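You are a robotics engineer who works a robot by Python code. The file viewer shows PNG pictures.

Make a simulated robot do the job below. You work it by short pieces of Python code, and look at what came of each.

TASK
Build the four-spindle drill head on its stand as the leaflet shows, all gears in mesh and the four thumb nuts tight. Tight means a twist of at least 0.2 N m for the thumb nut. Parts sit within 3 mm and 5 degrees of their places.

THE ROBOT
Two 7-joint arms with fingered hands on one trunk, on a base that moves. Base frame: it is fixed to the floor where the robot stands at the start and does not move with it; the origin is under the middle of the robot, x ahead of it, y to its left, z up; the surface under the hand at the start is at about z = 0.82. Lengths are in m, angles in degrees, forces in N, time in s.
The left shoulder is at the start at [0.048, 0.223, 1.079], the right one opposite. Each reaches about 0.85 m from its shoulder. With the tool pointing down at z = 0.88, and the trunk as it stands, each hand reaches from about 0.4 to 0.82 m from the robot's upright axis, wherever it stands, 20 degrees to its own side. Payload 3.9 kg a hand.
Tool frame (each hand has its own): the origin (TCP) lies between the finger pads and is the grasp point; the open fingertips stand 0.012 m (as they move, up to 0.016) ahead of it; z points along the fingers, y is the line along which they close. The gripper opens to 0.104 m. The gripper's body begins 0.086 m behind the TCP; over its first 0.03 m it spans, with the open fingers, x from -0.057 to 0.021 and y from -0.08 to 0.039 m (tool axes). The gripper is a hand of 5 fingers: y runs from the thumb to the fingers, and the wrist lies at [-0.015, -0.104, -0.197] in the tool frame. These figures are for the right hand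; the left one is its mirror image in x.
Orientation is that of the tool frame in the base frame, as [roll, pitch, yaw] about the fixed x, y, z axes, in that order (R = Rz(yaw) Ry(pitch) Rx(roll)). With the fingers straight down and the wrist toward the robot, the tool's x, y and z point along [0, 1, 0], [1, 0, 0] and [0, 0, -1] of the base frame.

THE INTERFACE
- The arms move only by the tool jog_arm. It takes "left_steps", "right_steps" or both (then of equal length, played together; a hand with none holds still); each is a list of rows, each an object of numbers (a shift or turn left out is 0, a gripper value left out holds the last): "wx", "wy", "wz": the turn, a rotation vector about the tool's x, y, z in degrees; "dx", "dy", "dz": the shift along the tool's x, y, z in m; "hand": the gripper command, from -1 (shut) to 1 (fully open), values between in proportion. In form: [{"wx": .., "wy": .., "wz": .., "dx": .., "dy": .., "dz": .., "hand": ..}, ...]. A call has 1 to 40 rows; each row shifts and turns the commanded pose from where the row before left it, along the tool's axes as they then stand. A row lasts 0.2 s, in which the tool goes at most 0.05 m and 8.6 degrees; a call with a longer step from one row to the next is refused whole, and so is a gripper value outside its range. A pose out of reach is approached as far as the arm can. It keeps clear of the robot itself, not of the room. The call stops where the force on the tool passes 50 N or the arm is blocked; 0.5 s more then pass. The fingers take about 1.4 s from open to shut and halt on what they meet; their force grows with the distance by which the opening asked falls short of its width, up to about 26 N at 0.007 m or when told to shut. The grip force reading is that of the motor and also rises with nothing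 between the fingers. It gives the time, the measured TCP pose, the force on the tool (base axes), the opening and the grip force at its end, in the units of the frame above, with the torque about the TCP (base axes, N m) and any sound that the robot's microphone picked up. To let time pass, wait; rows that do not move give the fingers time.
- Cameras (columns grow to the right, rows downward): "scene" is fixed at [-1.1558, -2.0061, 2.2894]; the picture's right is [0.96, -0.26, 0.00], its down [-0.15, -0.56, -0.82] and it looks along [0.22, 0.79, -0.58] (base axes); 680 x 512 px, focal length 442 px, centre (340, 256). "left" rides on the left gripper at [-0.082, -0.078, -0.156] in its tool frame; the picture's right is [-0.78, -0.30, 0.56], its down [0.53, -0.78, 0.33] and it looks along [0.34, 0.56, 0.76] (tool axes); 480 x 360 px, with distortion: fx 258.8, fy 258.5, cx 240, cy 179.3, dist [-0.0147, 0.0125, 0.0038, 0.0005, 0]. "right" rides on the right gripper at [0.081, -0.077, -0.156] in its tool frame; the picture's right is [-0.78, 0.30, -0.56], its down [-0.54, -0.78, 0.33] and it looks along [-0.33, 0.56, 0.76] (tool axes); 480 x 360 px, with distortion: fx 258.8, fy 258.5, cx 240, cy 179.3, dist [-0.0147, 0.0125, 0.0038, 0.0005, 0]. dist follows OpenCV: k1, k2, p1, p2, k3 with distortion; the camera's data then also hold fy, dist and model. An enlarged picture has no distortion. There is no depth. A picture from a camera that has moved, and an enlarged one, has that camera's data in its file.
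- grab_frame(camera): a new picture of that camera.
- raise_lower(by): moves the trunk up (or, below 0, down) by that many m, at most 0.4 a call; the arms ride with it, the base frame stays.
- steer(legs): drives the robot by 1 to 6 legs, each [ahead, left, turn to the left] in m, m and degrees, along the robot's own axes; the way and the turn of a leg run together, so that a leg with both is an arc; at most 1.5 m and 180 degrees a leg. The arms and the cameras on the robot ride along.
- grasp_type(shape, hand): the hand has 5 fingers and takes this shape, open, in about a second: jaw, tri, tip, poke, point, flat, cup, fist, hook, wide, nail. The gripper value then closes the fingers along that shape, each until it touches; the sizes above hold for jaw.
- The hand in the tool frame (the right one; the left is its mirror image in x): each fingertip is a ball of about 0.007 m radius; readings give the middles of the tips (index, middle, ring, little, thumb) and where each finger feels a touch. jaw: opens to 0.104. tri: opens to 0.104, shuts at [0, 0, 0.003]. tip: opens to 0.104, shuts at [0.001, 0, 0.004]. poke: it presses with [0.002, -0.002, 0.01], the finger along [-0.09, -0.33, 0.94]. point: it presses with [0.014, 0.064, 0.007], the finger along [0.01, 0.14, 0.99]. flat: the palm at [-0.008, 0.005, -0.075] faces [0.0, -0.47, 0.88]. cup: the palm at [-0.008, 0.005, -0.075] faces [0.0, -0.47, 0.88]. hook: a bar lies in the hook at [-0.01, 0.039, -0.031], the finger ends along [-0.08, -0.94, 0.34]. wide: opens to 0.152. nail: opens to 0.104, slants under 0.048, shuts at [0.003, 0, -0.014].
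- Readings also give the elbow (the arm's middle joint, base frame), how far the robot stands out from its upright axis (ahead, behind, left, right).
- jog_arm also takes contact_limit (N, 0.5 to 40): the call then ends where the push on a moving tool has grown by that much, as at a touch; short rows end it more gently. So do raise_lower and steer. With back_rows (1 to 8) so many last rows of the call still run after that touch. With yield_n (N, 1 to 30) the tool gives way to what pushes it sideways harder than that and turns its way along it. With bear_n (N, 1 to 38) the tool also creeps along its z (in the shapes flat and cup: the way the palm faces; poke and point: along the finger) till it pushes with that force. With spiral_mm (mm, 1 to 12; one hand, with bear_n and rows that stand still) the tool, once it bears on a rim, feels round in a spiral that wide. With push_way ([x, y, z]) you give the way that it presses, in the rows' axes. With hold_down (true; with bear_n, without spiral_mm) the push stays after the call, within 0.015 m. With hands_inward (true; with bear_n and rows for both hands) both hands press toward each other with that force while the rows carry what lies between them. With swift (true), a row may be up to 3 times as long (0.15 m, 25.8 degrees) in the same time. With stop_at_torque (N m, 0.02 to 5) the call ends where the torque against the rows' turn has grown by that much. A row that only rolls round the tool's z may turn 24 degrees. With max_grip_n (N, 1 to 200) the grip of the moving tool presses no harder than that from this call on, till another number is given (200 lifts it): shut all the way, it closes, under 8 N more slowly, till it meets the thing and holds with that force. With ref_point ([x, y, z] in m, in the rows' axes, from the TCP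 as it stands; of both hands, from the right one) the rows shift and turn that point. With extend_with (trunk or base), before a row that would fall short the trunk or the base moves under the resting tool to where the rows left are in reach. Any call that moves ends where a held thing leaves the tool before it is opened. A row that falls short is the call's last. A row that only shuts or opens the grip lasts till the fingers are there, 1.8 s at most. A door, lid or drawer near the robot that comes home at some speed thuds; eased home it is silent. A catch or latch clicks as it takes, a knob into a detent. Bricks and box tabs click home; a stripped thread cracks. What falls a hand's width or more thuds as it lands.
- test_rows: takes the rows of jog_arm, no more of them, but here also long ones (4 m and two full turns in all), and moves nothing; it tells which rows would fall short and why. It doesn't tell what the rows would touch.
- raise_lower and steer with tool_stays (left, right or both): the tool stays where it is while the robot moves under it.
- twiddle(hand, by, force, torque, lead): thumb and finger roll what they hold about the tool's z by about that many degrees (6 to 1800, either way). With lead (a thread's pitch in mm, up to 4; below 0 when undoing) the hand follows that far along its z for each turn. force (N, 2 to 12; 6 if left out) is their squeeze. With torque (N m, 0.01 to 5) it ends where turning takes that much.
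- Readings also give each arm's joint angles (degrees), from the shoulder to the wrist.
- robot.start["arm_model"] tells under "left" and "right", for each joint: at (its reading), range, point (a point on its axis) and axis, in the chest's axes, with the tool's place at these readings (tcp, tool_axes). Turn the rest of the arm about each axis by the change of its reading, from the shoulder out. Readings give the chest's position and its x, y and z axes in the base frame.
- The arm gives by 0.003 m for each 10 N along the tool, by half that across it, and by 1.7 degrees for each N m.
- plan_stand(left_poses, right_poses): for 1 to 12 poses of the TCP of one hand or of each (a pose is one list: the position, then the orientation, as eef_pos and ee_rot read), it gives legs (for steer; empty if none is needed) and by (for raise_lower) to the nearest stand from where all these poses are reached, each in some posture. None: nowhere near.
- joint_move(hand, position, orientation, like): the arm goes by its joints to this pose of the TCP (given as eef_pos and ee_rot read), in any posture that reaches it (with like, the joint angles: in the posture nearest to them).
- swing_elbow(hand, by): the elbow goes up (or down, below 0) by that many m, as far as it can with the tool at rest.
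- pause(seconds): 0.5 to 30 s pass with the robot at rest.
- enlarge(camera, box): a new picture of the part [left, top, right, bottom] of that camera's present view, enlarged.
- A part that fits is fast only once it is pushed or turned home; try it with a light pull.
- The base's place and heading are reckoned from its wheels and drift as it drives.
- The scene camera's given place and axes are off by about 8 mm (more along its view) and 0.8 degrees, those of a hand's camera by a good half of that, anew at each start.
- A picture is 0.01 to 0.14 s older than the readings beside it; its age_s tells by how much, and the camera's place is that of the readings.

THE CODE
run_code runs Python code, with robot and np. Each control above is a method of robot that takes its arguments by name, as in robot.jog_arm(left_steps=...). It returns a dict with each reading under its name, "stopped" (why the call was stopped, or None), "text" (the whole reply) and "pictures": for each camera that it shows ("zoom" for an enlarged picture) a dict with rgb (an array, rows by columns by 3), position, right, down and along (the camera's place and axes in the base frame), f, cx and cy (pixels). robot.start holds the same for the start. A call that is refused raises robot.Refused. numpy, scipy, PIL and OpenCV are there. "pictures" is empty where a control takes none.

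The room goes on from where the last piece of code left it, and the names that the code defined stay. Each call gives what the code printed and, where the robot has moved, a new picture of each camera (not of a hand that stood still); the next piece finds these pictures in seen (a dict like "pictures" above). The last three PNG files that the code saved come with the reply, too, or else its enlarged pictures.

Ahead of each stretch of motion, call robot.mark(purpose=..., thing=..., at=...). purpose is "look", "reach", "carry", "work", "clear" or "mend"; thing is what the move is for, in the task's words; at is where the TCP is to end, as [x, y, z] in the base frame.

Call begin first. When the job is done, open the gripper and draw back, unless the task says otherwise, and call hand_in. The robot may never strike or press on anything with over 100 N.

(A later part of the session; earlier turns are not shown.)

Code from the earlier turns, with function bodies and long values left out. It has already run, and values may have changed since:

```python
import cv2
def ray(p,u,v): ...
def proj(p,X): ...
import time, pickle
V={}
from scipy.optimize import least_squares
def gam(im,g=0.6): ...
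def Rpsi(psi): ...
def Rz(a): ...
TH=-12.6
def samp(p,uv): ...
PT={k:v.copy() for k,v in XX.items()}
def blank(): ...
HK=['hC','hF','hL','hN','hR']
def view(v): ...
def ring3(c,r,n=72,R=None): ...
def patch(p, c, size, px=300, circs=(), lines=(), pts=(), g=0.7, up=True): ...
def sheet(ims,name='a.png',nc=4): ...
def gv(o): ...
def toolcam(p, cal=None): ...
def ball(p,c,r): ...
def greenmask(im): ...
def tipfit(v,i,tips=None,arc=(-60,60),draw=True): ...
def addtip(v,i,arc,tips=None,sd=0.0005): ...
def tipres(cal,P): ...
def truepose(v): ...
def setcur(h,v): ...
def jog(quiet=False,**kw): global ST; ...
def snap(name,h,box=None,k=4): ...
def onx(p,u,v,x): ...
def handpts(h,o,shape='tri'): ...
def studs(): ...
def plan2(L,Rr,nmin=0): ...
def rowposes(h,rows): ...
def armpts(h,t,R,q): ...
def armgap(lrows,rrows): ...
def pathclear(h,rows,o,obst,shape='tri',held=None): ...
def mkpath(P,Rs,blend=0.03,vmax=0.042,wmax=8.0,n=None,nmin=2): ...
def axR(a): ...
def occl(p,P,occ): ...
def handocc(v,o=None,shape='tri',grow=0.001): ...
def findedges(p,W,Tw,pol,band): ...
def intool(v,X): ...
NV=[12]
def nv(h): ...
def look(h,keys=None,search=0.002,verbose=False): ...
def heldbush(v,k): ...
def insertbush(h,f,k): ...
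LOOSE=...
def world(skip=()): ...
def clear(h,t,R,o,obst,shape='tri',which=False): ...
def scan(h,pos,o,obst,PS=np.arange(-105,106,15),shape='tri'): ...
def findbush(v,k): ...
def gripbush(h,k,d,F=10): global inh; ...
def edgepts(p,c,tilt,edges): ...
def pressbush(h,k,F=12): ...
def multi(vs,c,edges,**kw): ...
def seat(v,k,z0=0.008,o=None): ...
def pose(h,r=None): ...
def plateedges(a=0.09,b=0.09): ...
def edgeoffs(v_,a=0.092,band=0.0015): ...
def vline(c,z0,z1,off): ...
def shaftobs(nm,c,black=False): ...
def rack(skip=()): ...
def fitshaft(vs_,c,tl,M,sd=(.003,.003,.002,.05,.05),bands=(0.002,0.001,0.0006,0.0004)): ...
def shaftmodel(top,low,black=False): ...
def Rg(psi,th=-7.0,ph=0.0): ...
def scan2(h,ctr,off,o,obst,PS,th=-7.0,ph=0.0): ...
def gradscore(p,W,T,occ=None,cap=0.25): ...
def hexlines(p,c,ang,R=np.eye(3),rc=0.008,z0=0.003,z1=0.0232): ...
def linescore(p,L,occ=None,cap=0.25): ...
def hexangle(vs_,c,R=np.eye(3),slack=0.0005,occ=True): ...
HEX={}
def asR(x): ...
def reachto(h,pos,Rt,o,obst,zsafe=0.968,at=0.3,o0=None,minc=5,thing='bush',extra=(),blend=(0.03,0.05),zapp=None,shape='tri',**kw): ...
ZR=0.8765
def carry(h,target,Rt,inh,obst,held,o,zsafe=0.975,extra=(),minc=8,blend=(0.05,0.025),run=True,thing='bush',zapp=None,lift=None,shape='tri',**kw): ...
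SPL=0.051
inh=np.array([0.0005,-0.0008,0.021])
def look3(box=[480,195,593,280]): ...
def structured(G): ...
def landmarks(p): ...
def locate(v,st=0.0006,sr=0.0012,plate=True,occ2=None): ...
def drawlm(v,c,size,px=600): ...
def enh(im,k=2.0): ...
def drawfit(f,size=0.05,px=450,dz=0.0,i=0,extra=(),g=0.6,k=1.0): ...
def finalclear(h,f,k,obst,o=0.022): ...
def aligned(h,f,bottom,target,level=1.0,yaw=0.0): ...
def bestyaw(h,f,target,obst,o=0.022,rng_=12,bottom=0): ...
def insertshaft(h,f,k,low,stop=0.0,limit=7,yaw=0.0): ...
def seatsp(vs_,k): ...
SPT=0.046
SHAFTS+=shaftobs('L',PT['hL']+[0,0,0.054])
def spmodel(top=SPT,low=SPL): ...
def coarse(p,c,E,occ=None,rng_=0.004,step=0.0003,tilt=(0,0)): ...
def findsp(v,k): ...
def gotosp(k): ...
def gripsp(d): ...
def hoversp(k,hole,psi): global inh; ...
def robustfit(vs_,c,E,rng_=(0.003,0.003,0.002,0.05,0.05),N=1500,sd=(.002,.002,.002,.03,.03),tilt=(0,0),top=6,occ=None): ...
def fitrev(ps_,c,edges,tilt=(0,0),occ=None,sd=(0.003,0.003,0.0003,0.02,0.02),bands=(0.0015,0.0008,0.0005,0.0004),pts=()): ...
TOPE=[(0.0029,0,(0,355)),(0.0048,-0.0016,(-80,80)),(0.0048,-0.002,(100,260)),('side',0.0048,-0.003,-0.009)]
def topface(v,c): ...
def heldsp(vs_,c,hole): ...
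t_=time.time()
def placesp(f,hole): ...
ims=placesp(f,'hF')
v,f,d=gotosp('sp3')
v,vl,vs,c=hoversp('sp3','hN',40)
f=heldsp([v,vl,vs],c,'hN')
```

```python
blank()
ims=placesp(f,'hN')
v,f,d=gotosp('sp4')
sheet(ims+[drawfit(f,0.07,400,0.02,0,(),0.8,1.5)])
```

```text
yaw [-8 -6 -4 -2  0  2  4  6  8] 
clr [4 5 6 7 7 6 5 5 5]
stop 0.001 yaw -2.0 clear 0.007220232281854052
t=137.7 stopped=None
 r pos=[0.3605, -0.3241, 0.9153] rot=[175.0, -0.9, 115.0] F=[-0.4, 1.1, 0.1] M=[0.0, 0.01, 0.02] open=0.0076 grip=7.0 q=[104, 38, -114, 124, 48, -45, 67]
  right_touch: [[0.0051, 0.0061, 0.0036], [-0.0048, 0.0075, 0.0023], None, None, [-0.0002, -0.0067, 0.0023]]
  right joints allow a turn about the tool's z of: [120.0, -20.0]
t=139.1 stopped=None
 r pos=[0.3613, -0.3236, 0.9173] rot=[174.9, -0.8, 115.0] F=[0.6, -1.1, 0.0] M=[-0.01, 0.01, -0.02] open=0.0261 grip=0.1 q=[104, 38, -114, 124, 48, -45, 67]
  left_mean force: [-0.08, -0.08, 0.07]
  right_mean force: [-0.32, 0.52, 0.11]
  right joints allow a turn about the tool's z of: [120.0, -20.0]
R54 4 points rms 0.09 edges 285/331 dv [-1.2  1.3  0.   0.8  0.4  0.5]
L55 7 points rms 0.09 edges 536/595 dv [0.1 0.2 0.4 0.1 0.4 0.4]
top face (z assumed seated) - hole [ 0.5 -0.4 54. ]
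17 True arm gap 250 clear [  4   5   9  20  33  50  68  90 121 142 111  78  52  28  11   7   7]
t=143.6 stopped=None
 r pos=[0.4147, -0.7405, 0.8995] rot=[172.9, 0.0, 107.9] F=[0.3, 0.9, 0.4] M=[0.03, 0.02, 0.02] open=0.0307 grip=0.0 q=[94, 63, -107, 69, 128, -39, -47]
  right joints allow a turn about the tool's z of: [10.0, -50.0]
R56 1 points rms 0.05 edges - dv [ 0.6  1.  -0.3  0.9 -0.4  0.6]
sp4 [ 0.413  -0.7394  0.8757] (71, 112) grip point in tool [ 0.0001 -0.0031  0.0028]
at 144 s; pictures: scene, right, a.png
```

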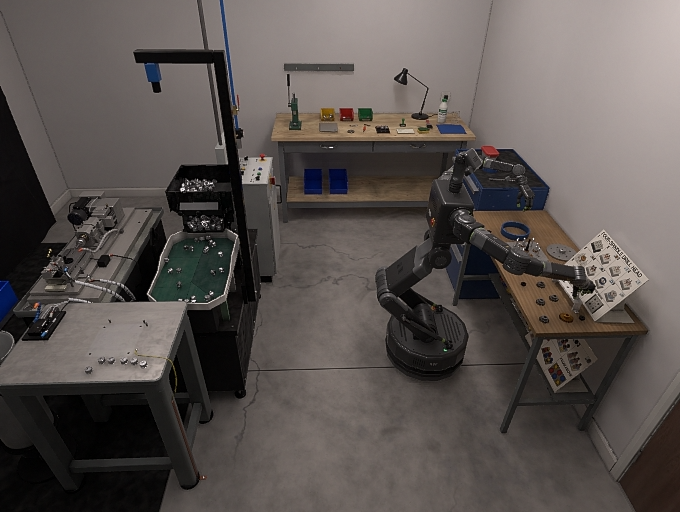

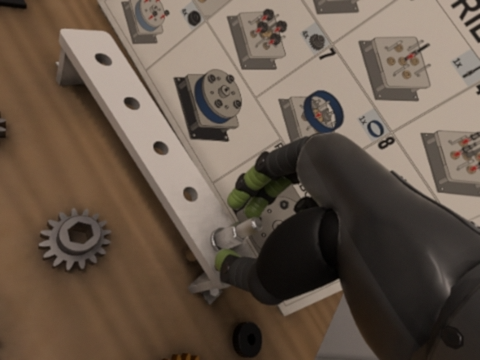

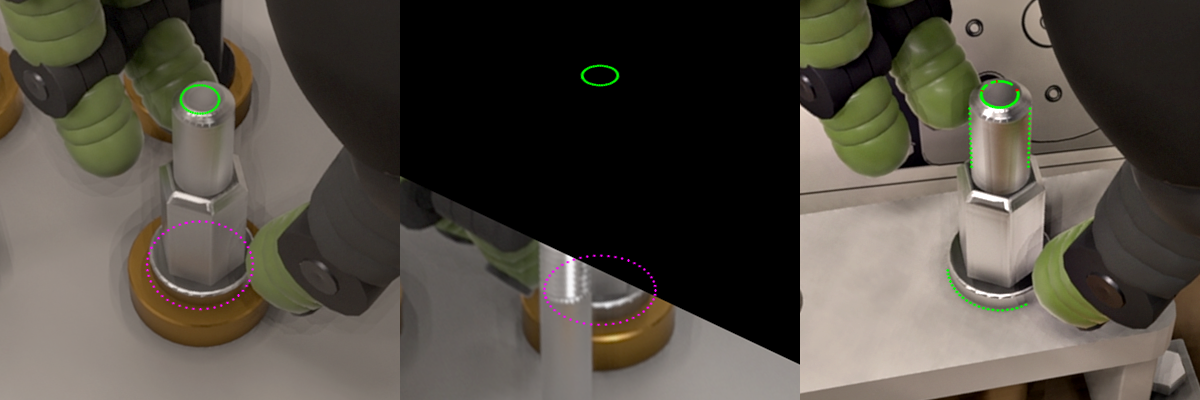

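```python
blank()
v=gripsp(d)
v,vl,vs,c=hoversp('sp4','hR',50)
f=heldsp([v,vs],c,'hR')
```

```text
t=146.0 stopped=None
 r pos=[0.4112, -0.7406, 0.8995] rot=[172.9, 0.0, 108.0] F=[-0.7, 0.3, 0.5] M=[0.0, 0.02, -0.01] open=0.0064 grip=9.7 q=[93, 64, -107, 69, 128, -39, -47]
  right_touch: [[0.0046, 0.0062, 0.0046], [-0.0047, 0.0061, 0.0039], None, None, [-0.0002, -0.0069, 0.0032]]
  right joints allow a turn about the tool's z of: [10.0, -50.0]
[[ 0.0094  0.0081  0.0042]
 [-0.0102  0.0076  0.003 ]
 [ 0.     -0.0114  0.0032]]
R57 1 points rms 0.03 edges - dv [ 0.5 -0.3  0.4 -0.5 -0.5  0.1]
17 True arm gap 283 clear [326 326 327 332 332 297 258 218 179 141 104  72  50  32  29  29  26]
t=150.8 stopped=None
 r pos=[0.3958, -0.381, 0.973] rot=[172.9, -0.2, 127.0] F=[0.5, -0.2, -1.4] M=[0.03, 0.0, -0.02] open=0.0045 grip=10.1 q=[115, 45, -118, 113, 85, -30, 21]
  right_touch: [[0.0047, 0.0067, 0.0038], [-0.0045, 0.0058, 0.0057], None, None, [0.0003, -0.006, 0.0025]]
  right joints allow a turn about the tool's z of: [0.0, 0.0]
R58 2 points rms 0.11 edges 780/891 dv [-0.9 -0.1 -0.4  0.3 -1.4 -0.3]
L59 7 points rms 0.09 edges 555/603 dv [ 0.2  0.8  0.4  0.6 -0.1  1.6]
cands [(24.9, [-0.1, 0.6, 16.7]), (24.8, [-0.3, 0.2, 17.4]), (24.8, [-0.3, 0.7, 17.4]), (24.8, [0.4, 0.6, 16.7]), (24.7, [-0.1, 0.1, 16.7])]
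tilt [1.1 0.3] (149, 214) in hand [-0.     -0.0012  0.0222] tip - hole [0.0002 0.0002 0.0167]
at 151 s; pictures: scene, right, a.png
```

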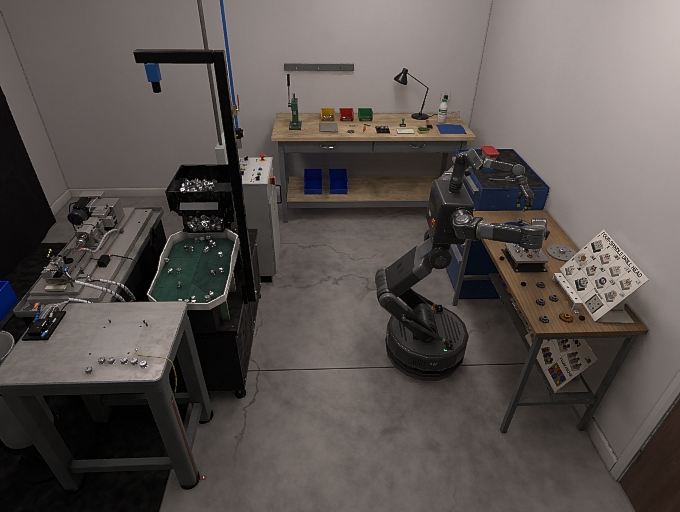

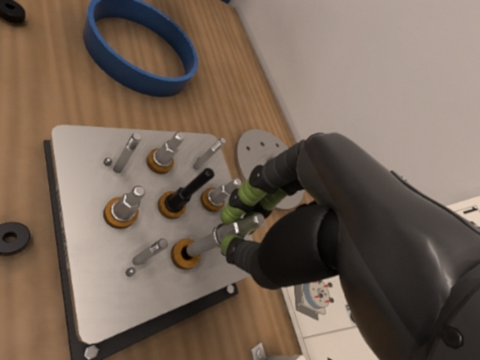

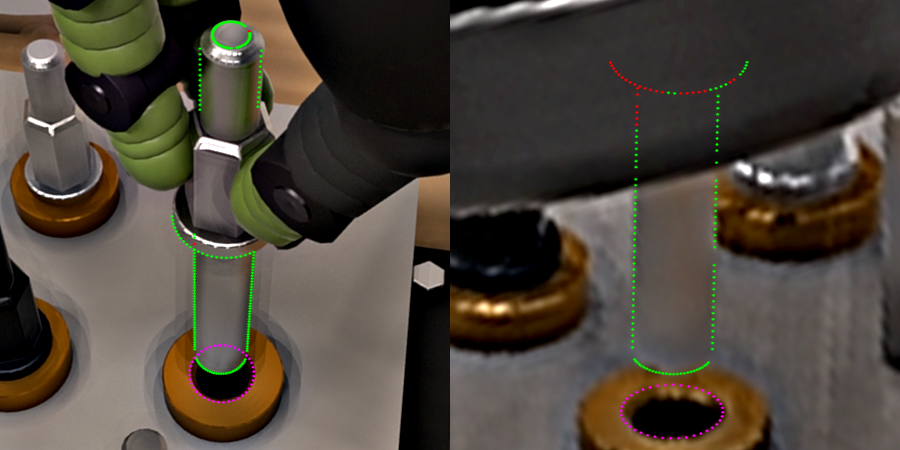

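```python
blank()
ims=placesp(f,'hR'); vR='R%d'%(NV[0]-1); vL='L%d'%NV[0]
out=[]
for k,vs_ in(('hC',['R58',vR,vL]),('hL',['R58',vL]),('hF',['R58',vL]),('hN',['R58',vR]),('hR',[vR])):
    an,q,im=hexangle(vs_,PT[k]+[0,0,0.008]); HEX[k]=an; print(k,round(an,1),round(q,2)); out+=im
sheet(out,nc=5)
```

```text
yaw [-8 -6 -4 -2  0  2  4  6  8] 
clr [5 6 7 8 9 8 7 6 5]
stop 0.001 yaw 0.0 clear 0.008559737595704936
t=154.2 stopped=None
 r pos=[0.3966, -0.3802, 0.9169] rot=[173.1, 0.9, 127.1] F=[-0.5, -0.2, -1.1] M=[-0.01, -0.04, -0.02] open=0.0053 grip=9.4 q=[109, 43, -121, 113, 70, -26, 30]
  right_touch: [[0.0051, 0.0061, 0.004], [-0.0047, 0.0072, 0.0052], None, None, [0.0007, -0.0058, 0.0033]]
  right joints allow a turn about the tool's z of: [150.0, 0.0]
t=155.6 stopped=None
 r pos=[0.3966, -0.3803, 0.9171] rot=[173.1, 0.9, 127.0] F=[-0.2, 0.3, -0.4] M=[0.02, 0.01, 0.01] open=0.0257 grip=0.1 q=[109, 43, -121, 113, 70, -26, 30]
  left_mean force: [0.11, 0.04, 0.05]
  right_mean force: [0.12, 0.12, -0.28]
  right joints allow a turn about the tool's z of: [150.0, 0.0]
R60 2 points rms 0.08 edges 710/840 dv [-0.7  0.6 -0.3 -0.9 -0.1  0.7]
L61 7 points rms 0.08 edges 550/605 dv [ 0.2  0.8  0.4  0.7 -0.2  1.6]
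top face (z assumed seated) - hole [ 0.6 -0.4 54. ]
hC 40.4 1.17
hL 14.7 1.09
hF 0.2 1.1
hN 56.4 1.2
hR 4.2 1.21
at 156 s; pictures: scene, right, a.png
```

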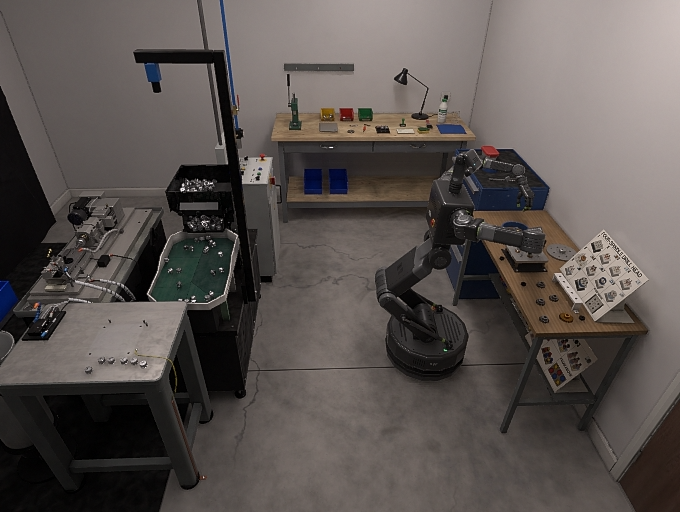

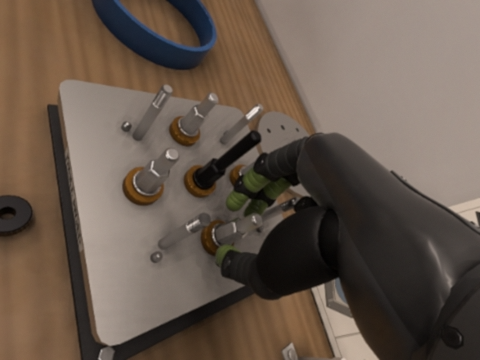

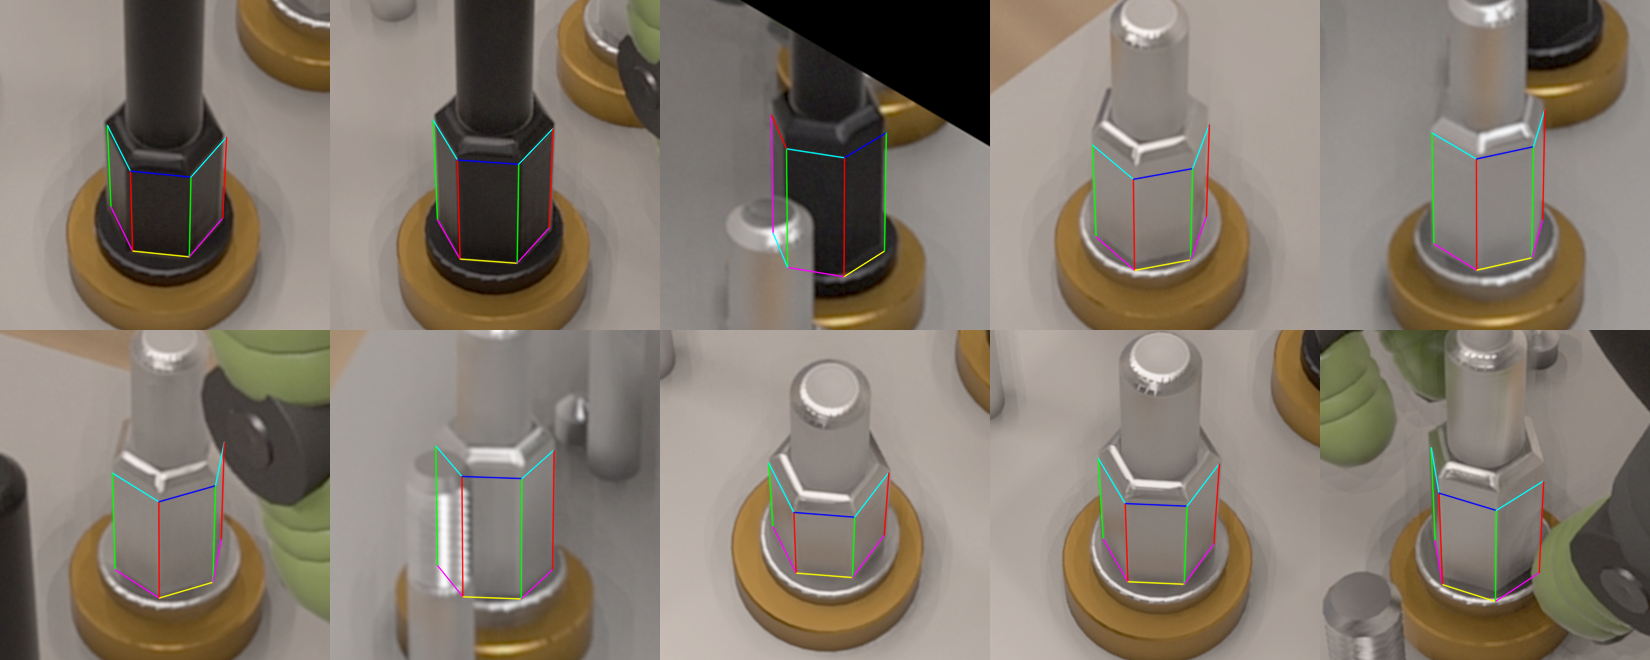

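```python
blank()
def orth(p,c,size,px=400):
    g=(np.arange(px)-(px-1)/2)*size/px; X,Y=np.meshgrid(-g,-g,indexing='ij'); P=np.stack([X+c[0],Y+c[1],np.full(X.shape,c[2])],-1)
    return samp(p,proj(p,P.reshape(-1,3))).reshape(px,px,3).clip(0,255).astype(np.uint8)
HUB=[(0.013,-0.0005,(-85,85)),(0.0127,0,(100,260))]
GV={'g0':['R0','R2','R10','R44'],'g1':['R0','R2','R3'],'g2':['R2','R10','R50','R56'],'g3':['R2','R3'],'G':['R0','R2','R3']}
seedg={k:PT[k]+[0.004,-0.003,0] if k in('g0','g1','g2','g3','G') else None for k in GV}
ims=[]
for k,vs_ in GV.items():
    c=seedg[k].copy(); c[2]=0.8415; c=coarse(view('R2'),c,HUB,None,0.005,0.0004)
    f=fitrev([view(x) for x in vs_],c,HUB,sd=(.002,.002,.001,.001,.001)); print(k,f['c'],f['good']); PT[k]=f['c']
ims=[gam(orth(view(x),PT[k]-[0,0,dz],s_)) for k,x,dz,s_ in(('g0','R44',0,0.05),('g0','R44',0.010,0.05),('g2','R56',0,0.05),('g2','R56',0.010,0.05),('G','R2',0,0.07),('G','R2',0.010,0.07))]
sheet(ims,nc=3)
```

```text
g0 [ 0.3609 -0.5552  0.8406] (158, 246)
g1 [ 0.2745 -0.6728  0.8414] (140, 195)
g2 [ 0.3584 -0.6652  0.8404] (171, 249)
g3 [ 0.2134 -0.7856  0.8411] (115, 132)
G [ 0.3257 -0.8011  0.841 ] (166, 198)
at 156 s; pictures: a.png
```

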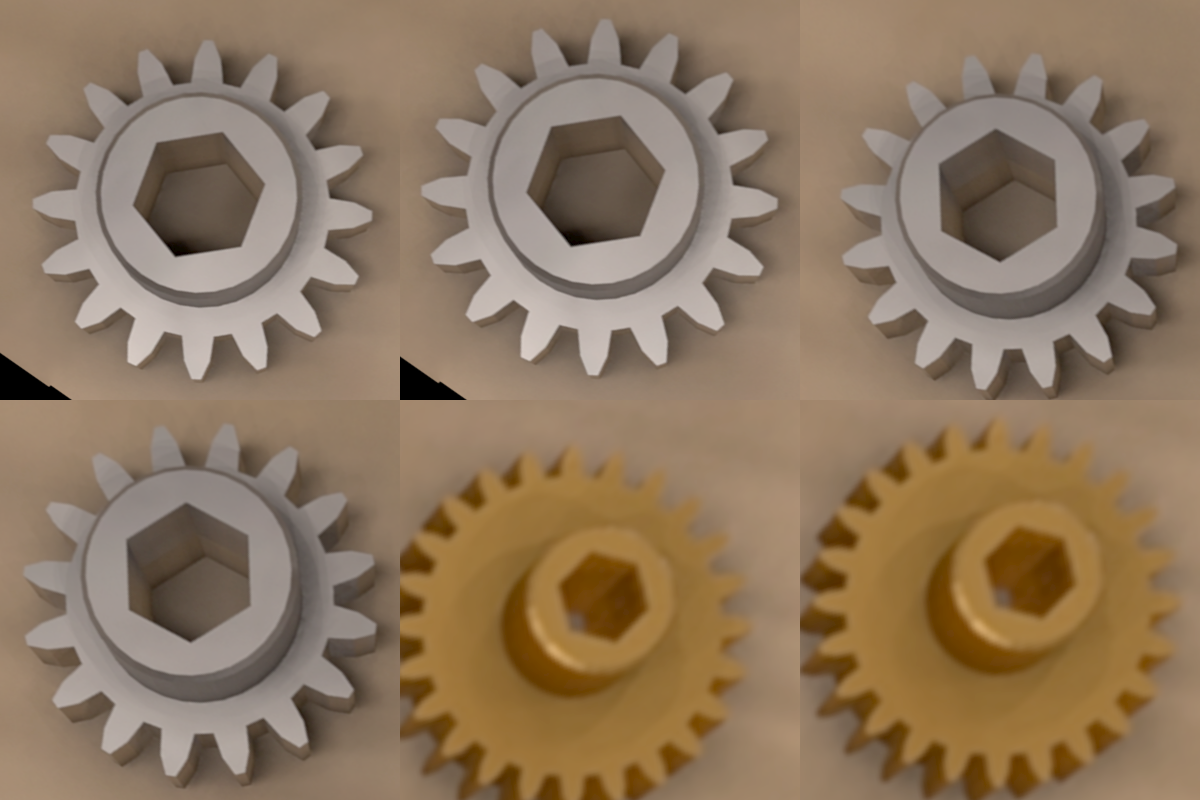

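```python
blank()
def seg(a,b_,d=0.0008):
    a=np.array(a,float); b_=np.array(b_,float); n=max(1,int(round(np.linalg.norm(b_-a)/d))); return a+(b_-a)*((np.arange(n)+0.5)/n)[:,None],np.tile((b_-a)/np.linalg.norm(b_-a),(n,1))
def gearmodel(N,hexa=0.0,tooth=0.0,parts='hub hex teeth'):
    S=[]; rp=N*0.00125
    if 'hex' in parts:
        C=[0.0083*np.array([np.cos(np.radians(hexa+60*i)),np.sin(np.radians(hexa+60*i)),0]) for i in range(7)]; S+=[seg(C[i],C[i+1],0.0005) for i in range(6)]
    if 'teeth' in parts:
        pr=[(rp-0.0031,0.0019),(rp-0.0004,0.0017),(rp+0.0022,0.00065)]
        for k in range(N):
            R=Rz(tooth+360*k/N)
            for sg in(1,-1):
                for (r0,w0),(r1,w1) in zip(pr[:-1],pr[1:]): S.append(seg(R@[r0,sg*w0,-0.010],R@[r1,sg*w1,-0.010],0.0013))
            S.append(seg(R@[rp+0.0022,-0.0004,-0.010],R@[rp+0.0022,0.0004,-0.010]))
    if 'hub' in parts:
        a=np.linspace(0,2*np.pi,48,endpoint=False); S.append((np.stack([0.0126*np.cos(a),0.0126*np.sin(a),0*a],1),np.stack([-np.sin(a),np.cos(a),0*a],1)))
    return np.vstack([s_[0] for s_ in S]),np.vstack([s_[1] for s_ in S])
def cylocc(p,W,cyls):
    o=p['position']; hid=np.zeros(len(W),bool)
    for top,r_,hgt in cyls:
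        for z in np.linspace(top[2]-hgt,top[2],max(2,int(hgt/0.002)+1)):
            m=W[:,2]<z-1e-4; X=W+(o-W)*((z-W[:,2])/(o[2]-W[:,2]))[:,None]; hid|=m&(np.linalg.norm(X[:,:2]-top[:2],axis=1)<r_)
    return hid
def Rpart(x): return axR(x[3:5])@Rz(np.degrees(x[5]))
def fitpoly(ps_,x0,P,T,occ=None,cyls=lambda x:[],sd=(.002,.002,.0003,.02,.02,.1),bands=(0.0008,0.0005,0.0004)):
    occ=occ or [None]*len(ps_); x0=np.array(x0,float); x=x0.copy(); sd=np.array(sd)
    for bd in bands:
        D=[]; R=Rpart(x); W=x[:3]+P@R.T
        for p,oc in zip(ps_,occ):
            px=np.linalg.norm(x[:3]-p['position'])/p['f']; e,nr,w=findedges(p,W,T@R.T,np.zeros(len(W)),max(bd/px,1.5)); w*=~occl(p,W,oc)&~cylocc(p,W,cyls(x)); D.append((p,P,e,nr,w))
        def res(x): R=Rpart(x); return [((proj(p,x[:3]+P@R.T)-e)*nr).sum(1) for p,P,e,nr,w in D]
        def full(x):
            k=max(0.7,bd/px/4); return np.concatenate([d[4]*np.sign(r)*np.sqrt(k*k*np.log1p((r/k)**2))/1.5 for r,d in zip(res(x),D)]+[(x-x0)/sd])
        so=least_squares(full,x,x_scale=[1e-3]*3+[0.05]*3); x=so.x
    good=sum(((np.abs(r_)<1)&(d[4]>0.3)).sum() for r_,d in zip(res(x),D)); tot=sum((d[4]>0).sum() for d in D)
    return dict(x=x,c=x[:3],tilt=x[3:5],ax=axR(x[3:5])[:,2],ang=np.degrees(x[5]),good=(int(good),int(tot)),D=D,sd=np.sqrt(np.diag(np.linalg.inv(so.jac.T@so.jac))))
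def drawpoly(f,size=0.06,px=400,i=0,dz=-0.005,g=0.7,extra=(),lines=()):
    p,P,e,nr,w=f['D'][i]; q=patch(p,f['c']+[0,0,dz],size,px,g=g,circs=extra,lines=lines)
    for u,ww in zip(proj(q,f['c']+P@Rpart(f['x']).T),w):
        if ww>0: cv2.circle(q['rgb'],tuple(np.round(u*16).astype(int)),12,(0,255,0) if ww>0.3 else (255,0,0),-1,cv2.LINE_AA,4)
    return q['rgb']
hubcyl=lambda x:[(x[:3],0.0134,0.010)]
def anglescan(ps_,c,N,part,period,occ=None,cyl=()):
    A=np.arange(0,period,period/45); S=np.zeros(len(A)); P,T=gearmodel(N,parts=part)
    for p,oc in zip(ps_,occ or [None]*len(ps_)):
        samp(p,np.zeros((1,2)))
        for i,a in enumerate(A):
            R=Rz(a); W=c+P@R.T; ok=~cylocc(p,W,hubcyl(c)+list(cyl)); s_,n=gradscore(p,W[ok],(T@R.T)[ok],oc); S[i]+=s_/max(n,10)
    return A[S.argmax()]
GE={}; ims=[]
for k,vs_ in GV.items():
    N=24 if k=='G' else 16; ps_=[view(x) for x in vs_]; c=PT[k].copy(); c[2]=0.841
    ha=anglescan(ps_,c,N,'hex',60); ta=anglescan(ps_,c,N,'teeth',360/N)
    fh=fitpoly(ps_,[*c,0,0,np.radians(ha)],*gearmodel(N,parts='hub hex'),sd=(.002,.002,.0003,.002,.002,.1))
    ft=fitpoly(ps_,[*fh['c'],0,0,np.radians(ta)],*gearmodel(N,parts='teeth'),cyls=hubcyl,sd=(.001,.001,.002,.002,.002,.1))
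    print(k,fh['c'],'hex %.1f'%fh['ang'],fh['good'],'teeth %.1f'%ft['ang'],ft['good'],np.round(1000*(ft['c']-fh['c']),2),'tooth-hex',[round((ft['ang']-fh['ang']-60*j+180/N)%(360/N)-180/N,1) for j in range(3)])
    GE[k]=dict(N=N,hex=fh['ang'],tooth=ft['ang']); PT[k]=fh['c']; ims+=[drawpoly(ft,0.055 if N==16 else 0.075,330,len(vs_)-1)]
sheet(ims,nc=5)
```

```text
g0 [ 0.3612 -0.5553  0.841 ] hex 39.5 (453, 569) teeth 20.4 (427, 544) [ 0.1   0.17 -1.43] tooth-hex [np.float64(3.4), np.float64(10.9), np.float64(-4.1)]
g1 [ 0.2744 -0.6737  0.8412] hex 22.2 (402, 448) teeth 18.5 (417, 418) [-0.11  0.15 -1.51] tooth-hex [np.float64(-3.7), np.float64(3.8), np.float64(-11.2)]
g2 [ 0.3587 -0.6651  0.8414] hex 1.9 (337, 523) teeth 13.2 (373, 536) [-0.2  -0.09 -1.22] tooth-hex [np.float64(-11.2), np.float64(-3.7), np.float64(3.8)]
g3 [ 0.2134 -0.7863  0.841 ] hex 14.0 (273, 300) teeth 10.8 (280, 281) [-0.22  0.38 -0.78] tooth-hex [np.float64(-3.2), np.float64(4.3), np.float64(-10.7)]
G [ 0.326  -0.8016  0.8413] hex 14.8 (403, 450) teeth 15.0 (630, 642) [-0.09  0.16 -1.69] tooth-hex [np.float64(0.2), np.float64(0.2), np.float64(0.2)]
at 156 s; pictures: a.png
```

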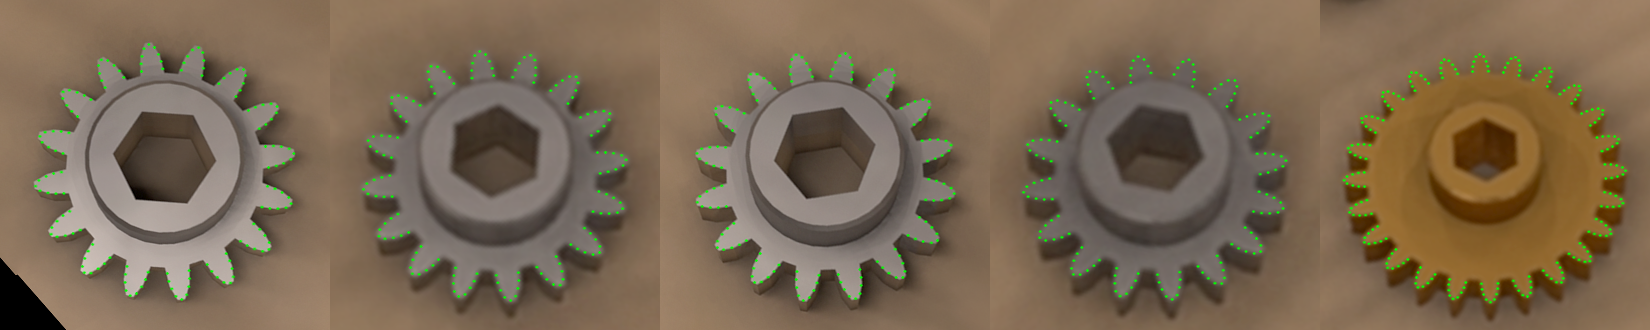

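```python
blank()
_hexlines=hexlines
def hexlines(p,c,ang,R=np.eye(3),rc=0.008,z0=0.0038,z1=0.0245): return _hexlines(p,c,ang,R,rc,z0,z1)
out=[]
for k,vs_ in(('hC',['R58','R60','R46','R48']),('hL',['R58','R46','R48','L61']),('hF',['R58','L61','R48']),('hN',['R58','R60','R54']),('hR',['R60'])):
    an,q,im=hexangle(vs_,PT[k]+[0,0,0.008]); HEX[k]=an; print(k,round(an,1),round(q,2)); out+=im[:1]
sheet(out,nc=5)
def gearmodel(N,hexa=0.0,tooth=None,parts='hub hex teeth',zt=-0.0115):
    S=[]; rp=N*0.00125
    if tooth is None: tooth=11.25 if N==16 else 0.0
    if 'hex' in parts:
        C=[0.0083*np.array([np.cos(np.radians(hexa+60*i)),np.sin(np.radians(hexa+60*i)),0]) for i in range(7)]; S+=[seg(C[i],C[i+1],0.0005) for i in range(6)]
    if 'teeth' in parts:
        pr=[(rp-0.0031,0.0019),(rp-0.0004,0.0017),(rp+0.0022,0.00065)]
        for k in range(N):
            R=Rz(tooth+360*k/N)
            for sg in(1,-1):
                for (r0,w0),(r1,w1) in zip(pr[:-1],pr[1:]): S.append(seg(R@[r0,sg*w0,zt],R@[r1,sg*w1,zt],0.0013))
            S.append(seg(R@[rp+0.0022,-0.0004,zt],R@[rp+0.0022,0.0004,zt]))
    if 'hub' in parts:
        a=np.linspace(0,2*np.pi,48,endpoint=False); S.append((np.stack([0.0126*np.cos(a),0.0126*np.sin(a),0*a],1),np.stack([-np.sin(a),np.cos(a),0*a],1)))
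    return np.vstack([s_[0] for s_ in S]),np.vstack([s_[1] for s_ in S])
hubcyl=lambda x:[(x[:3],0.0134,0.0115)]
GM={16:gearmodel(16),24:gearmodel(24)}
for k,th in dict(g0=99.3,g1=142.2,g2=1.9,g3=134.3,G=14.9).items(): GE[k]['th']=th
RACKB=[('rack',np.r_[PT['sp0'][:2],ZR]+Rz(TH)@[0,-x,0],0.02) for x in np.arange(-0.01,0.19,0.01)]
def shaftobs(nm,c,black=False):
    c=np.array(c); return [(nm,c,0.005),(nm,c-[0,0,0.044 if black else 0.0195],0.008)]
SH={k:shaftobs(k,PT[k]+[0,0,0.0785 if k=='hC' else 0.054],k=='hC') for k in HK}
def shafts(skip=()): return [x for k in SH if k not in skip for x in SH[k]]
GOFF=np.array([0,0.0012,0.0007])  # hub top centre in the tool frame
PSs=np.arange(-60,141,10); print('psi',' '.join('%4d'%a for a in PSs))
for k in HK:
    print(k)
    for th,up in((0,0.0),(0,0.006),(-7,0.0),(-7,0.006)): mg=scan2('right',PT[k]+[0,0,0.032+up],GOFF,0.032,studs()+shafts([k]),PSs,th=th)
```

```text
hC 40.7 1.16
hL 18.1 1.26
hF 0.9 1.21
hN 56.2 1.28
hR 6.2 1.41
psi  -60  -50  -40  -30  -20  -10    0   10   20   30   40   50   60   70   80   90  100  110  120  130  140
hC
clr    4    9    8    4    1   -1   -3   -1    1    4    9    8    4    1   -1   -3   -1    1    4    9    8
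clr    6   10    9    6    3    0   -1    0    3    6   10    9    6    3    0   -1    0    3    6   10    9
clr    7    4    3    7    1   -4   -7   -4    1    7    4    3    7    1   -4   -7   -4    1    7    4    3
clr    8    5    5    8    2   -3   -5   -3    2    8    5    5    8    2   -3   -5   -3    2    8    5    5
hF
clr    1    3    4    6    1   -3   -6   -5    0    5   12    8    1   -4   -8   -7   -1   -5   -3    1    4
clr    1    8    9    8    2   -3   -6   -4    0    6   12    8    1   -4   -7   -6    0   -2   -1    2    8
clr   -1    4    7    8    0   -7  -13  -10   -3    4   12    8    1   -6  -12  -10   -3    0    0    3    8
clr    0    5   12    8    0   -6  -12   -9   -2    5   13    8    1   -5  -11   -9   -2    0    1    4    8
hL
clr    2    2    1   -3   -6   -5   -6   -8   -4    1    3    4    6    1   -3   -6   -5    0    5   12    8
clr    2    3    2   -1   -2   -1   -6   -7   -3    1    8    9    8    2   -3   -6   -4    0    6   12    8
clr    4    7    3    0   -2   -4   -9  -12   -7   -1    4    7    8    0   -7  -13  -10   -3    4   12    8
clr    4    8    4    1    0   -1   -8  -11   -6    0    5   12    8    0   -6  -12   -9   -2    5   13    8
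hN
clr   -3    1    4    2   -2   -3    0   -3   -2    2    2    1   -3   -6   -5   -6   -8   -4    1    3    4
clr   -1    2    8    2   -2   -3    0   -3   -2    2    3    2   -1   -2   -1   -6   -7   -3    1    8    9
clr    0    3    8    4    1    1    4    1    1    4    7    3    0   -2   -4   -9  -12   -7   -1    4    7
clr    1    4    8    4    1    1    4    1    1    4    8    4    1    0   -1   -8  -11   -6    0    5   12
hR
clr    5   12    8    1   -4   -8   -7   -1   -5   -3    1    4    2   -2   -3    0   -3   -2    2    2    1
clr    6   12    8    1   -4   -7   -6    0   -2   -1    2    8    2   -2   -3    0   -3   -2    2    3    2
clr    4   12    8    1   -6  -12  -10   -3    0    0    3    8    4    1    1    4    1    1    4    7    3
clr    5   13    8    1   -5  -11   -9   -2    0    1    4    8    4    1    1    4    1    1    4    8    4
at 156 s; pictures: a.png
```

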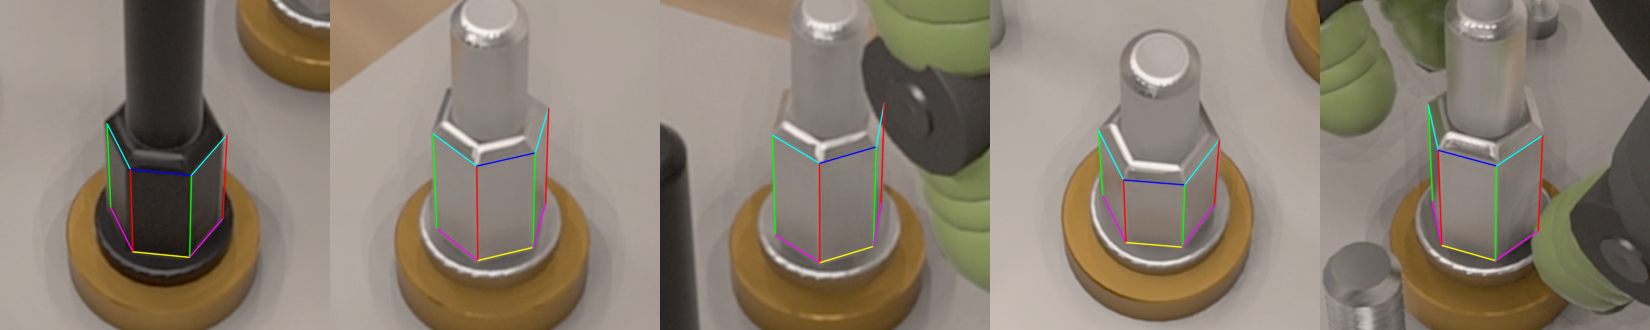

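```python
blank()
PLACED=[]
for k in('g0','g1','g2','g3'): LOOSE[k]=0.013
LOOSE['G']=0.013
def world(skip=()):
    o=studs()+shafts(skip)+[(k,PT[k],r_) for k,r_ in LOOSE.items() if k not in skip]+[x for x in PLACED if x[0] not in skip]+RACKB
    o+=[(k,PT[k]-[0,0,0.0115],0.0325 if k=='G' else 0.0225) for k in LOOSE if k[0] in'gG' and k not in skip]
    if 'ring' not in skip: o+=[('ring',p_,0.0035) for p_ in ring3(PT['ring'],0.081,80)]
    if 'plate' not in skip:
        e=np.linspace(-0.082,0.082,17); o+=[('plate',PT['hC']+Rz(TH)@[a,b_,0],0.0105) for a in e for b_ in(-0.082,0.082)]+[('plate',PT['hC']+Rz(TH)@[b_,a,0],0.0105) for a in e for b_ in(-0.082,0.082)]
    return o
def fitgear(v,k,c,th,sd=(.002,.002,.0002,.003,.003,.05),search=0.004,cyl=(),tilt=(0,0),others=()):
    N=GE[k]['N']; P,T=GM[N]; p=view(v); oc=handocc(v); R=axR(tilt)@Rz(th); c=np.array(c,float); samp(p,np.zeros((1,2)))
    if search:
        W=c+P@R.T; ok=~occl(p,W,oc)&~cylocc(p,W,hubcyl(c)+list(cyl)); Wk,Tk=W[ok][::2],(T@R.T)[ok][::2]; g=np.arange(-search,search+1e-9,0.0003)
        c=c+max(((gradscore(p,Wk+[i,j,0],Tk)[0],i,j) for i in g for j in g))[1:]+(0,) if False else c+np.r_[max(((gradscore(p,Wk+[i,j,0],Tk)[0],i,j) for i in g for j in g))[1:],0]
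    return fitpoly([p]+[view(x) for x in others],[*c,*tilt,np.radians(th)],P,T,occ=[oc]*(1+len(others)),cyls=lambda x:hubcyl(x)+list(cyl),sd=sd)
def gotogear(k,psi,**kw):
    R=Rpsi(psi); g=PT[k]+[0,0,0.003]-R@GOFF
    r=reachto('right',g,R,0.042,world([k]),zsafe=0.995,zapp=0.93,thing='gear',minc=1,blend=(0.02,0.05),at=0.35,**kw)
    v=look('right'); f=fitgear(v,k,PT[k],GE[k]['th']); d=intool(v,f['c']); print(k,f['c'],'angle %.1f'%f['ang'],f['good'],'in tool',d); return v,f,d
v,f,d=gotogear('G',5.6)
sheet([drawpoly(f,0.085,600)])
```

```text
17 True arm gap 283 clear [ 5  7 11 31 46 64 96 89 82 75 68 62 60 54 39 27 24]
t=160.1 stopped=None
 r pos=[0.3254, -0.8025, 0.8454] rot=[-179.8, 0.0, 95.7] F=[-0.8, 0.8, -0.7] M=[0.03, 0.01, -0.02] open=0.0410 grip=0.0 q=[101, 72, -123, 73, 125, -34, -39]
  right joints allow a turn about the tool's z of: [10.0, -60.0]
R62 0 points rms 0.00 edges - dv [0. 0. 0. 0. 0. 0.]
G [ 0.3257 -0.8023  0.8416] angle 15.0 (198, 259) in tool [-0.0005 -0.0005  0.0052]
at 160 s; pictures: scene, right, a.png
```

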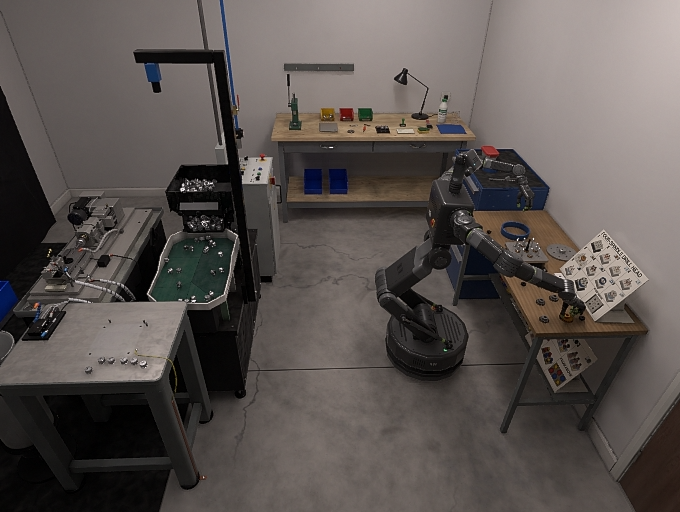

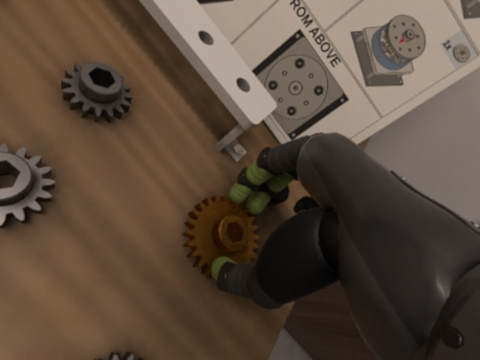

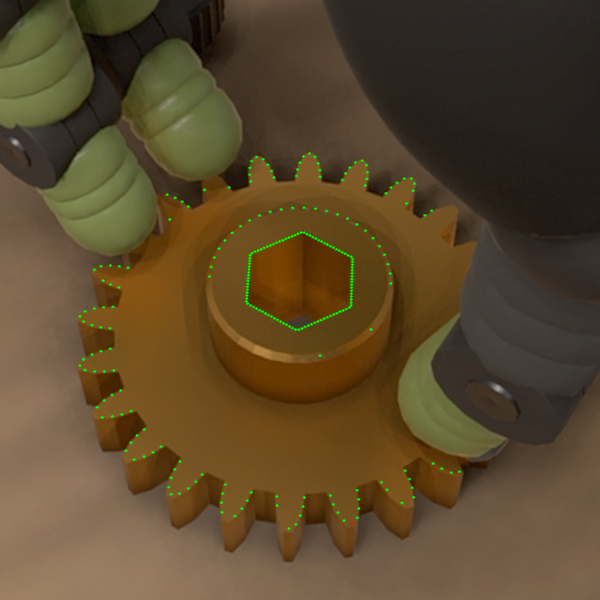

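```python
blank()
def gripgear(v,f,k,F=14):
    global inh,inR
    t,R=truepose(v); d=intool(v,f['c']); dz=0.5*(V[v]['tcp'][0][2]-t[2]); e=d+[0,0,dz]-GOFF; print('move',e)
    rows=[dict(dx=float(e[0]*0.7),dy=float(e[1]*0.7),dz=float(e[2]*0.5),hand=gv(0.033)),dict(dx=float(e[0]*0.3),dy=float(e[1]*0.3),dz=float(e[2]*0.5))]
    r=jog(right_steps=rows+[dict(hand=-1)],max_grip_n=F); print(np.array(r['right_fingertips'])[[0,1,4]])
    v=look('right'); f=fitgear(v,k,f['c'],f['ang'],search=0.002,sd=(.002,.002,.0003,.02,.02,.05)); t,R=truepose(v); inh=intool(v,f['c']); inR=R.T@Rpart(f['x'])
    print('held',f['c'],'angle %.1f'%f['ang'],np.round(np.degrees(f['tilt']),1),f['good'],'in hand',inh); return v,f
v,f=gripgear(v,f,'G',16)
sheet([drawpoly(f,0.085,600)])
```

```text
move [-0.0005 -0.0017  0.0038]
t=161.8 stopped=None
 r pos=[0.3244, -0.8022, 0.8416] rot=[-179.8, 0.0, 95.7] F=[0.2, 0.0, 0.3] M=[0.0, -0.01, -0.02] open=0.0204 grip=10.8 q=[100, 72, -123, 73, 125, -34, -39]
  right_touch: [[0.0056, 0.0138, 0.0036], [-0.0057, 0.0126, 0.0047], None, None, [0.0001, -0.0123, 0.003]]
  right joints allow a turn about the tool's z of: [10.0, -60.0]
[[ 0.0088  0.0163  0.0044]
 [-0.0079  0.0172  0.0048]
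 [-0.0001 -0.0175  0.0031]]
R63 0 points rms 0.00 edges - dv [0. 0. 0. 0. 0. 0.]
held [ 0.3249 -0.8015  0.8421] angle 14.9 [-0.1  0.2] (191, 238) in hand [0.0001 0.0012 0.0004]
at 162 s; pictures: scene, right, a.png
```

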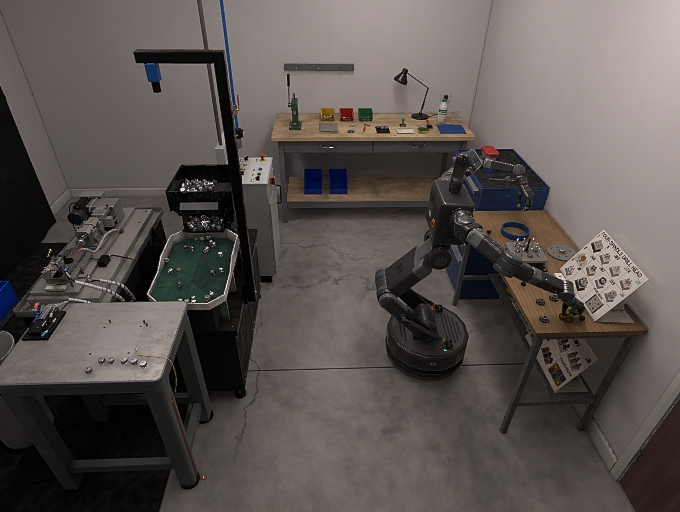

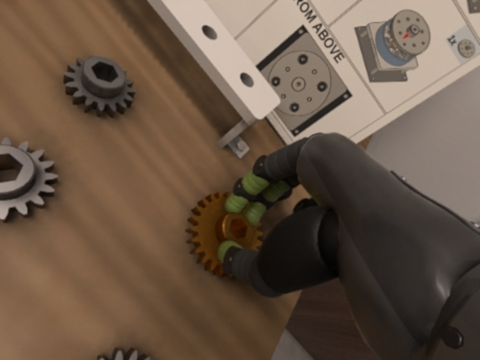

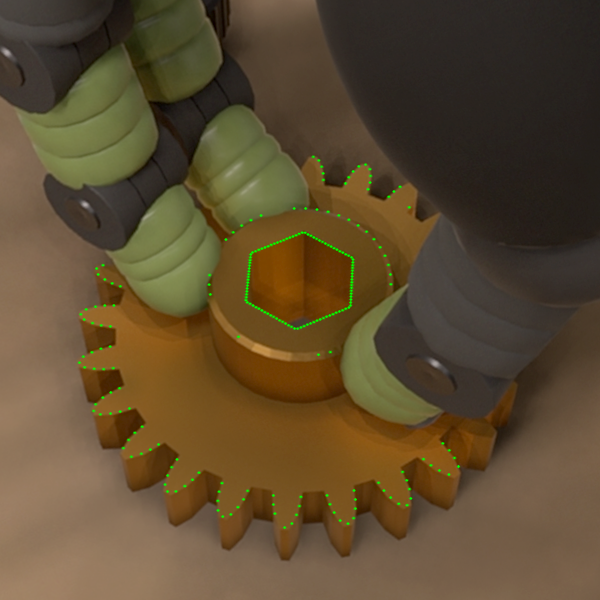

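```python
blank()
LOOSE.pop('G')
def psi_for(th_target,period,near):
    # hand yaw at which the held part's angle is th_target (mod period), nearest to 'near'
    a=(Rpsi(near)@inR); th=np.degrees(np.arctan2(a[1,0],a[0,0])); return near+(th_target-th+period/2)%period-period/2
ps=psi_for(HEX['hC'],60,TH+44); print(ps-TH)
r=carry('right',PT['hC']+[0,0,0.0785+0.020+0.008],ps,inh,world(),(0.033,0.021),0.021,zsafe=1.005,blend=(0.08,0.012),minc=4,thing='drive gear')
def heldgear(v,k,others=()):
    t,R=truepose(v); Rp=R@inR; ax=Rp[:,2]; tl=np.cross([0,0,1.],ax)[:2]; th=np.degrees(np.arctan2(Rp[1,0],Rp[0,0]))
    f=fitgear(v,k,t+R@inh,th,sd=(.002,.002,.0004,.03,.03,.05),search=0.0012,tilt=tl,others=others)
    print('held gear angle %.1f'%f['ang'],'tilt',np.round(np.degrees(f['tilt']),1),f['good'],'in hand',intool(v,f['c']),'was',inh); return f
v=look('right'); f=heldgear(v,'G'); print('bottom - hole',f['c']-0.02*f['ax']-PT['hC'])
sheet([drawpoly(f,0.13,700,dz=-0.025,extra=[(PT['hC']+[0,0,0.012],0.01)],lines=hexlines(view(v),PT['hC']+[0,0,0.008],HEX['hC']))])
```

```text
44.100692878965475
18 True arm gap 228 clear [ 27  27  36  57  77  98 109 111 111 112 113 100  66  47  26  22  14   7]
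t=166.6 stopped=None
 r pos=[0.406, -0.3315, 0.9897] rot=[-179.8, 0.1, 121.6] F=[-0.1, 0.5, -2.9] M=[-0.02, -0.01, 0.04] open=0.0185 grip=16.2 q=[118, 32, -116, 110, 85, -40, 36]
  right_touch: [[0.007, 0.0127, 0.004], [-0.0074, 0.0112, 0.0025], None, None, [0.0, -0.0115, 0.0031]]
  right joints allow a turn about the tool's z of: [170.0, -180.0]
R64 2 points rms 0.12 edges 708/798 dv [ 0.1  0.5  0.6 -0.9 -0.3 -0.2]
held gear angle 40.2 tilt [-3.1  0.1] (171, 185) in hand [ 0.0004  0.0009 -0.    ] was [0.0001 0.0012 0.0004]
bottom - hole [-0.0021 -0.0012  0.0862]
at 167 s; pictures: scene, right, a.png
```

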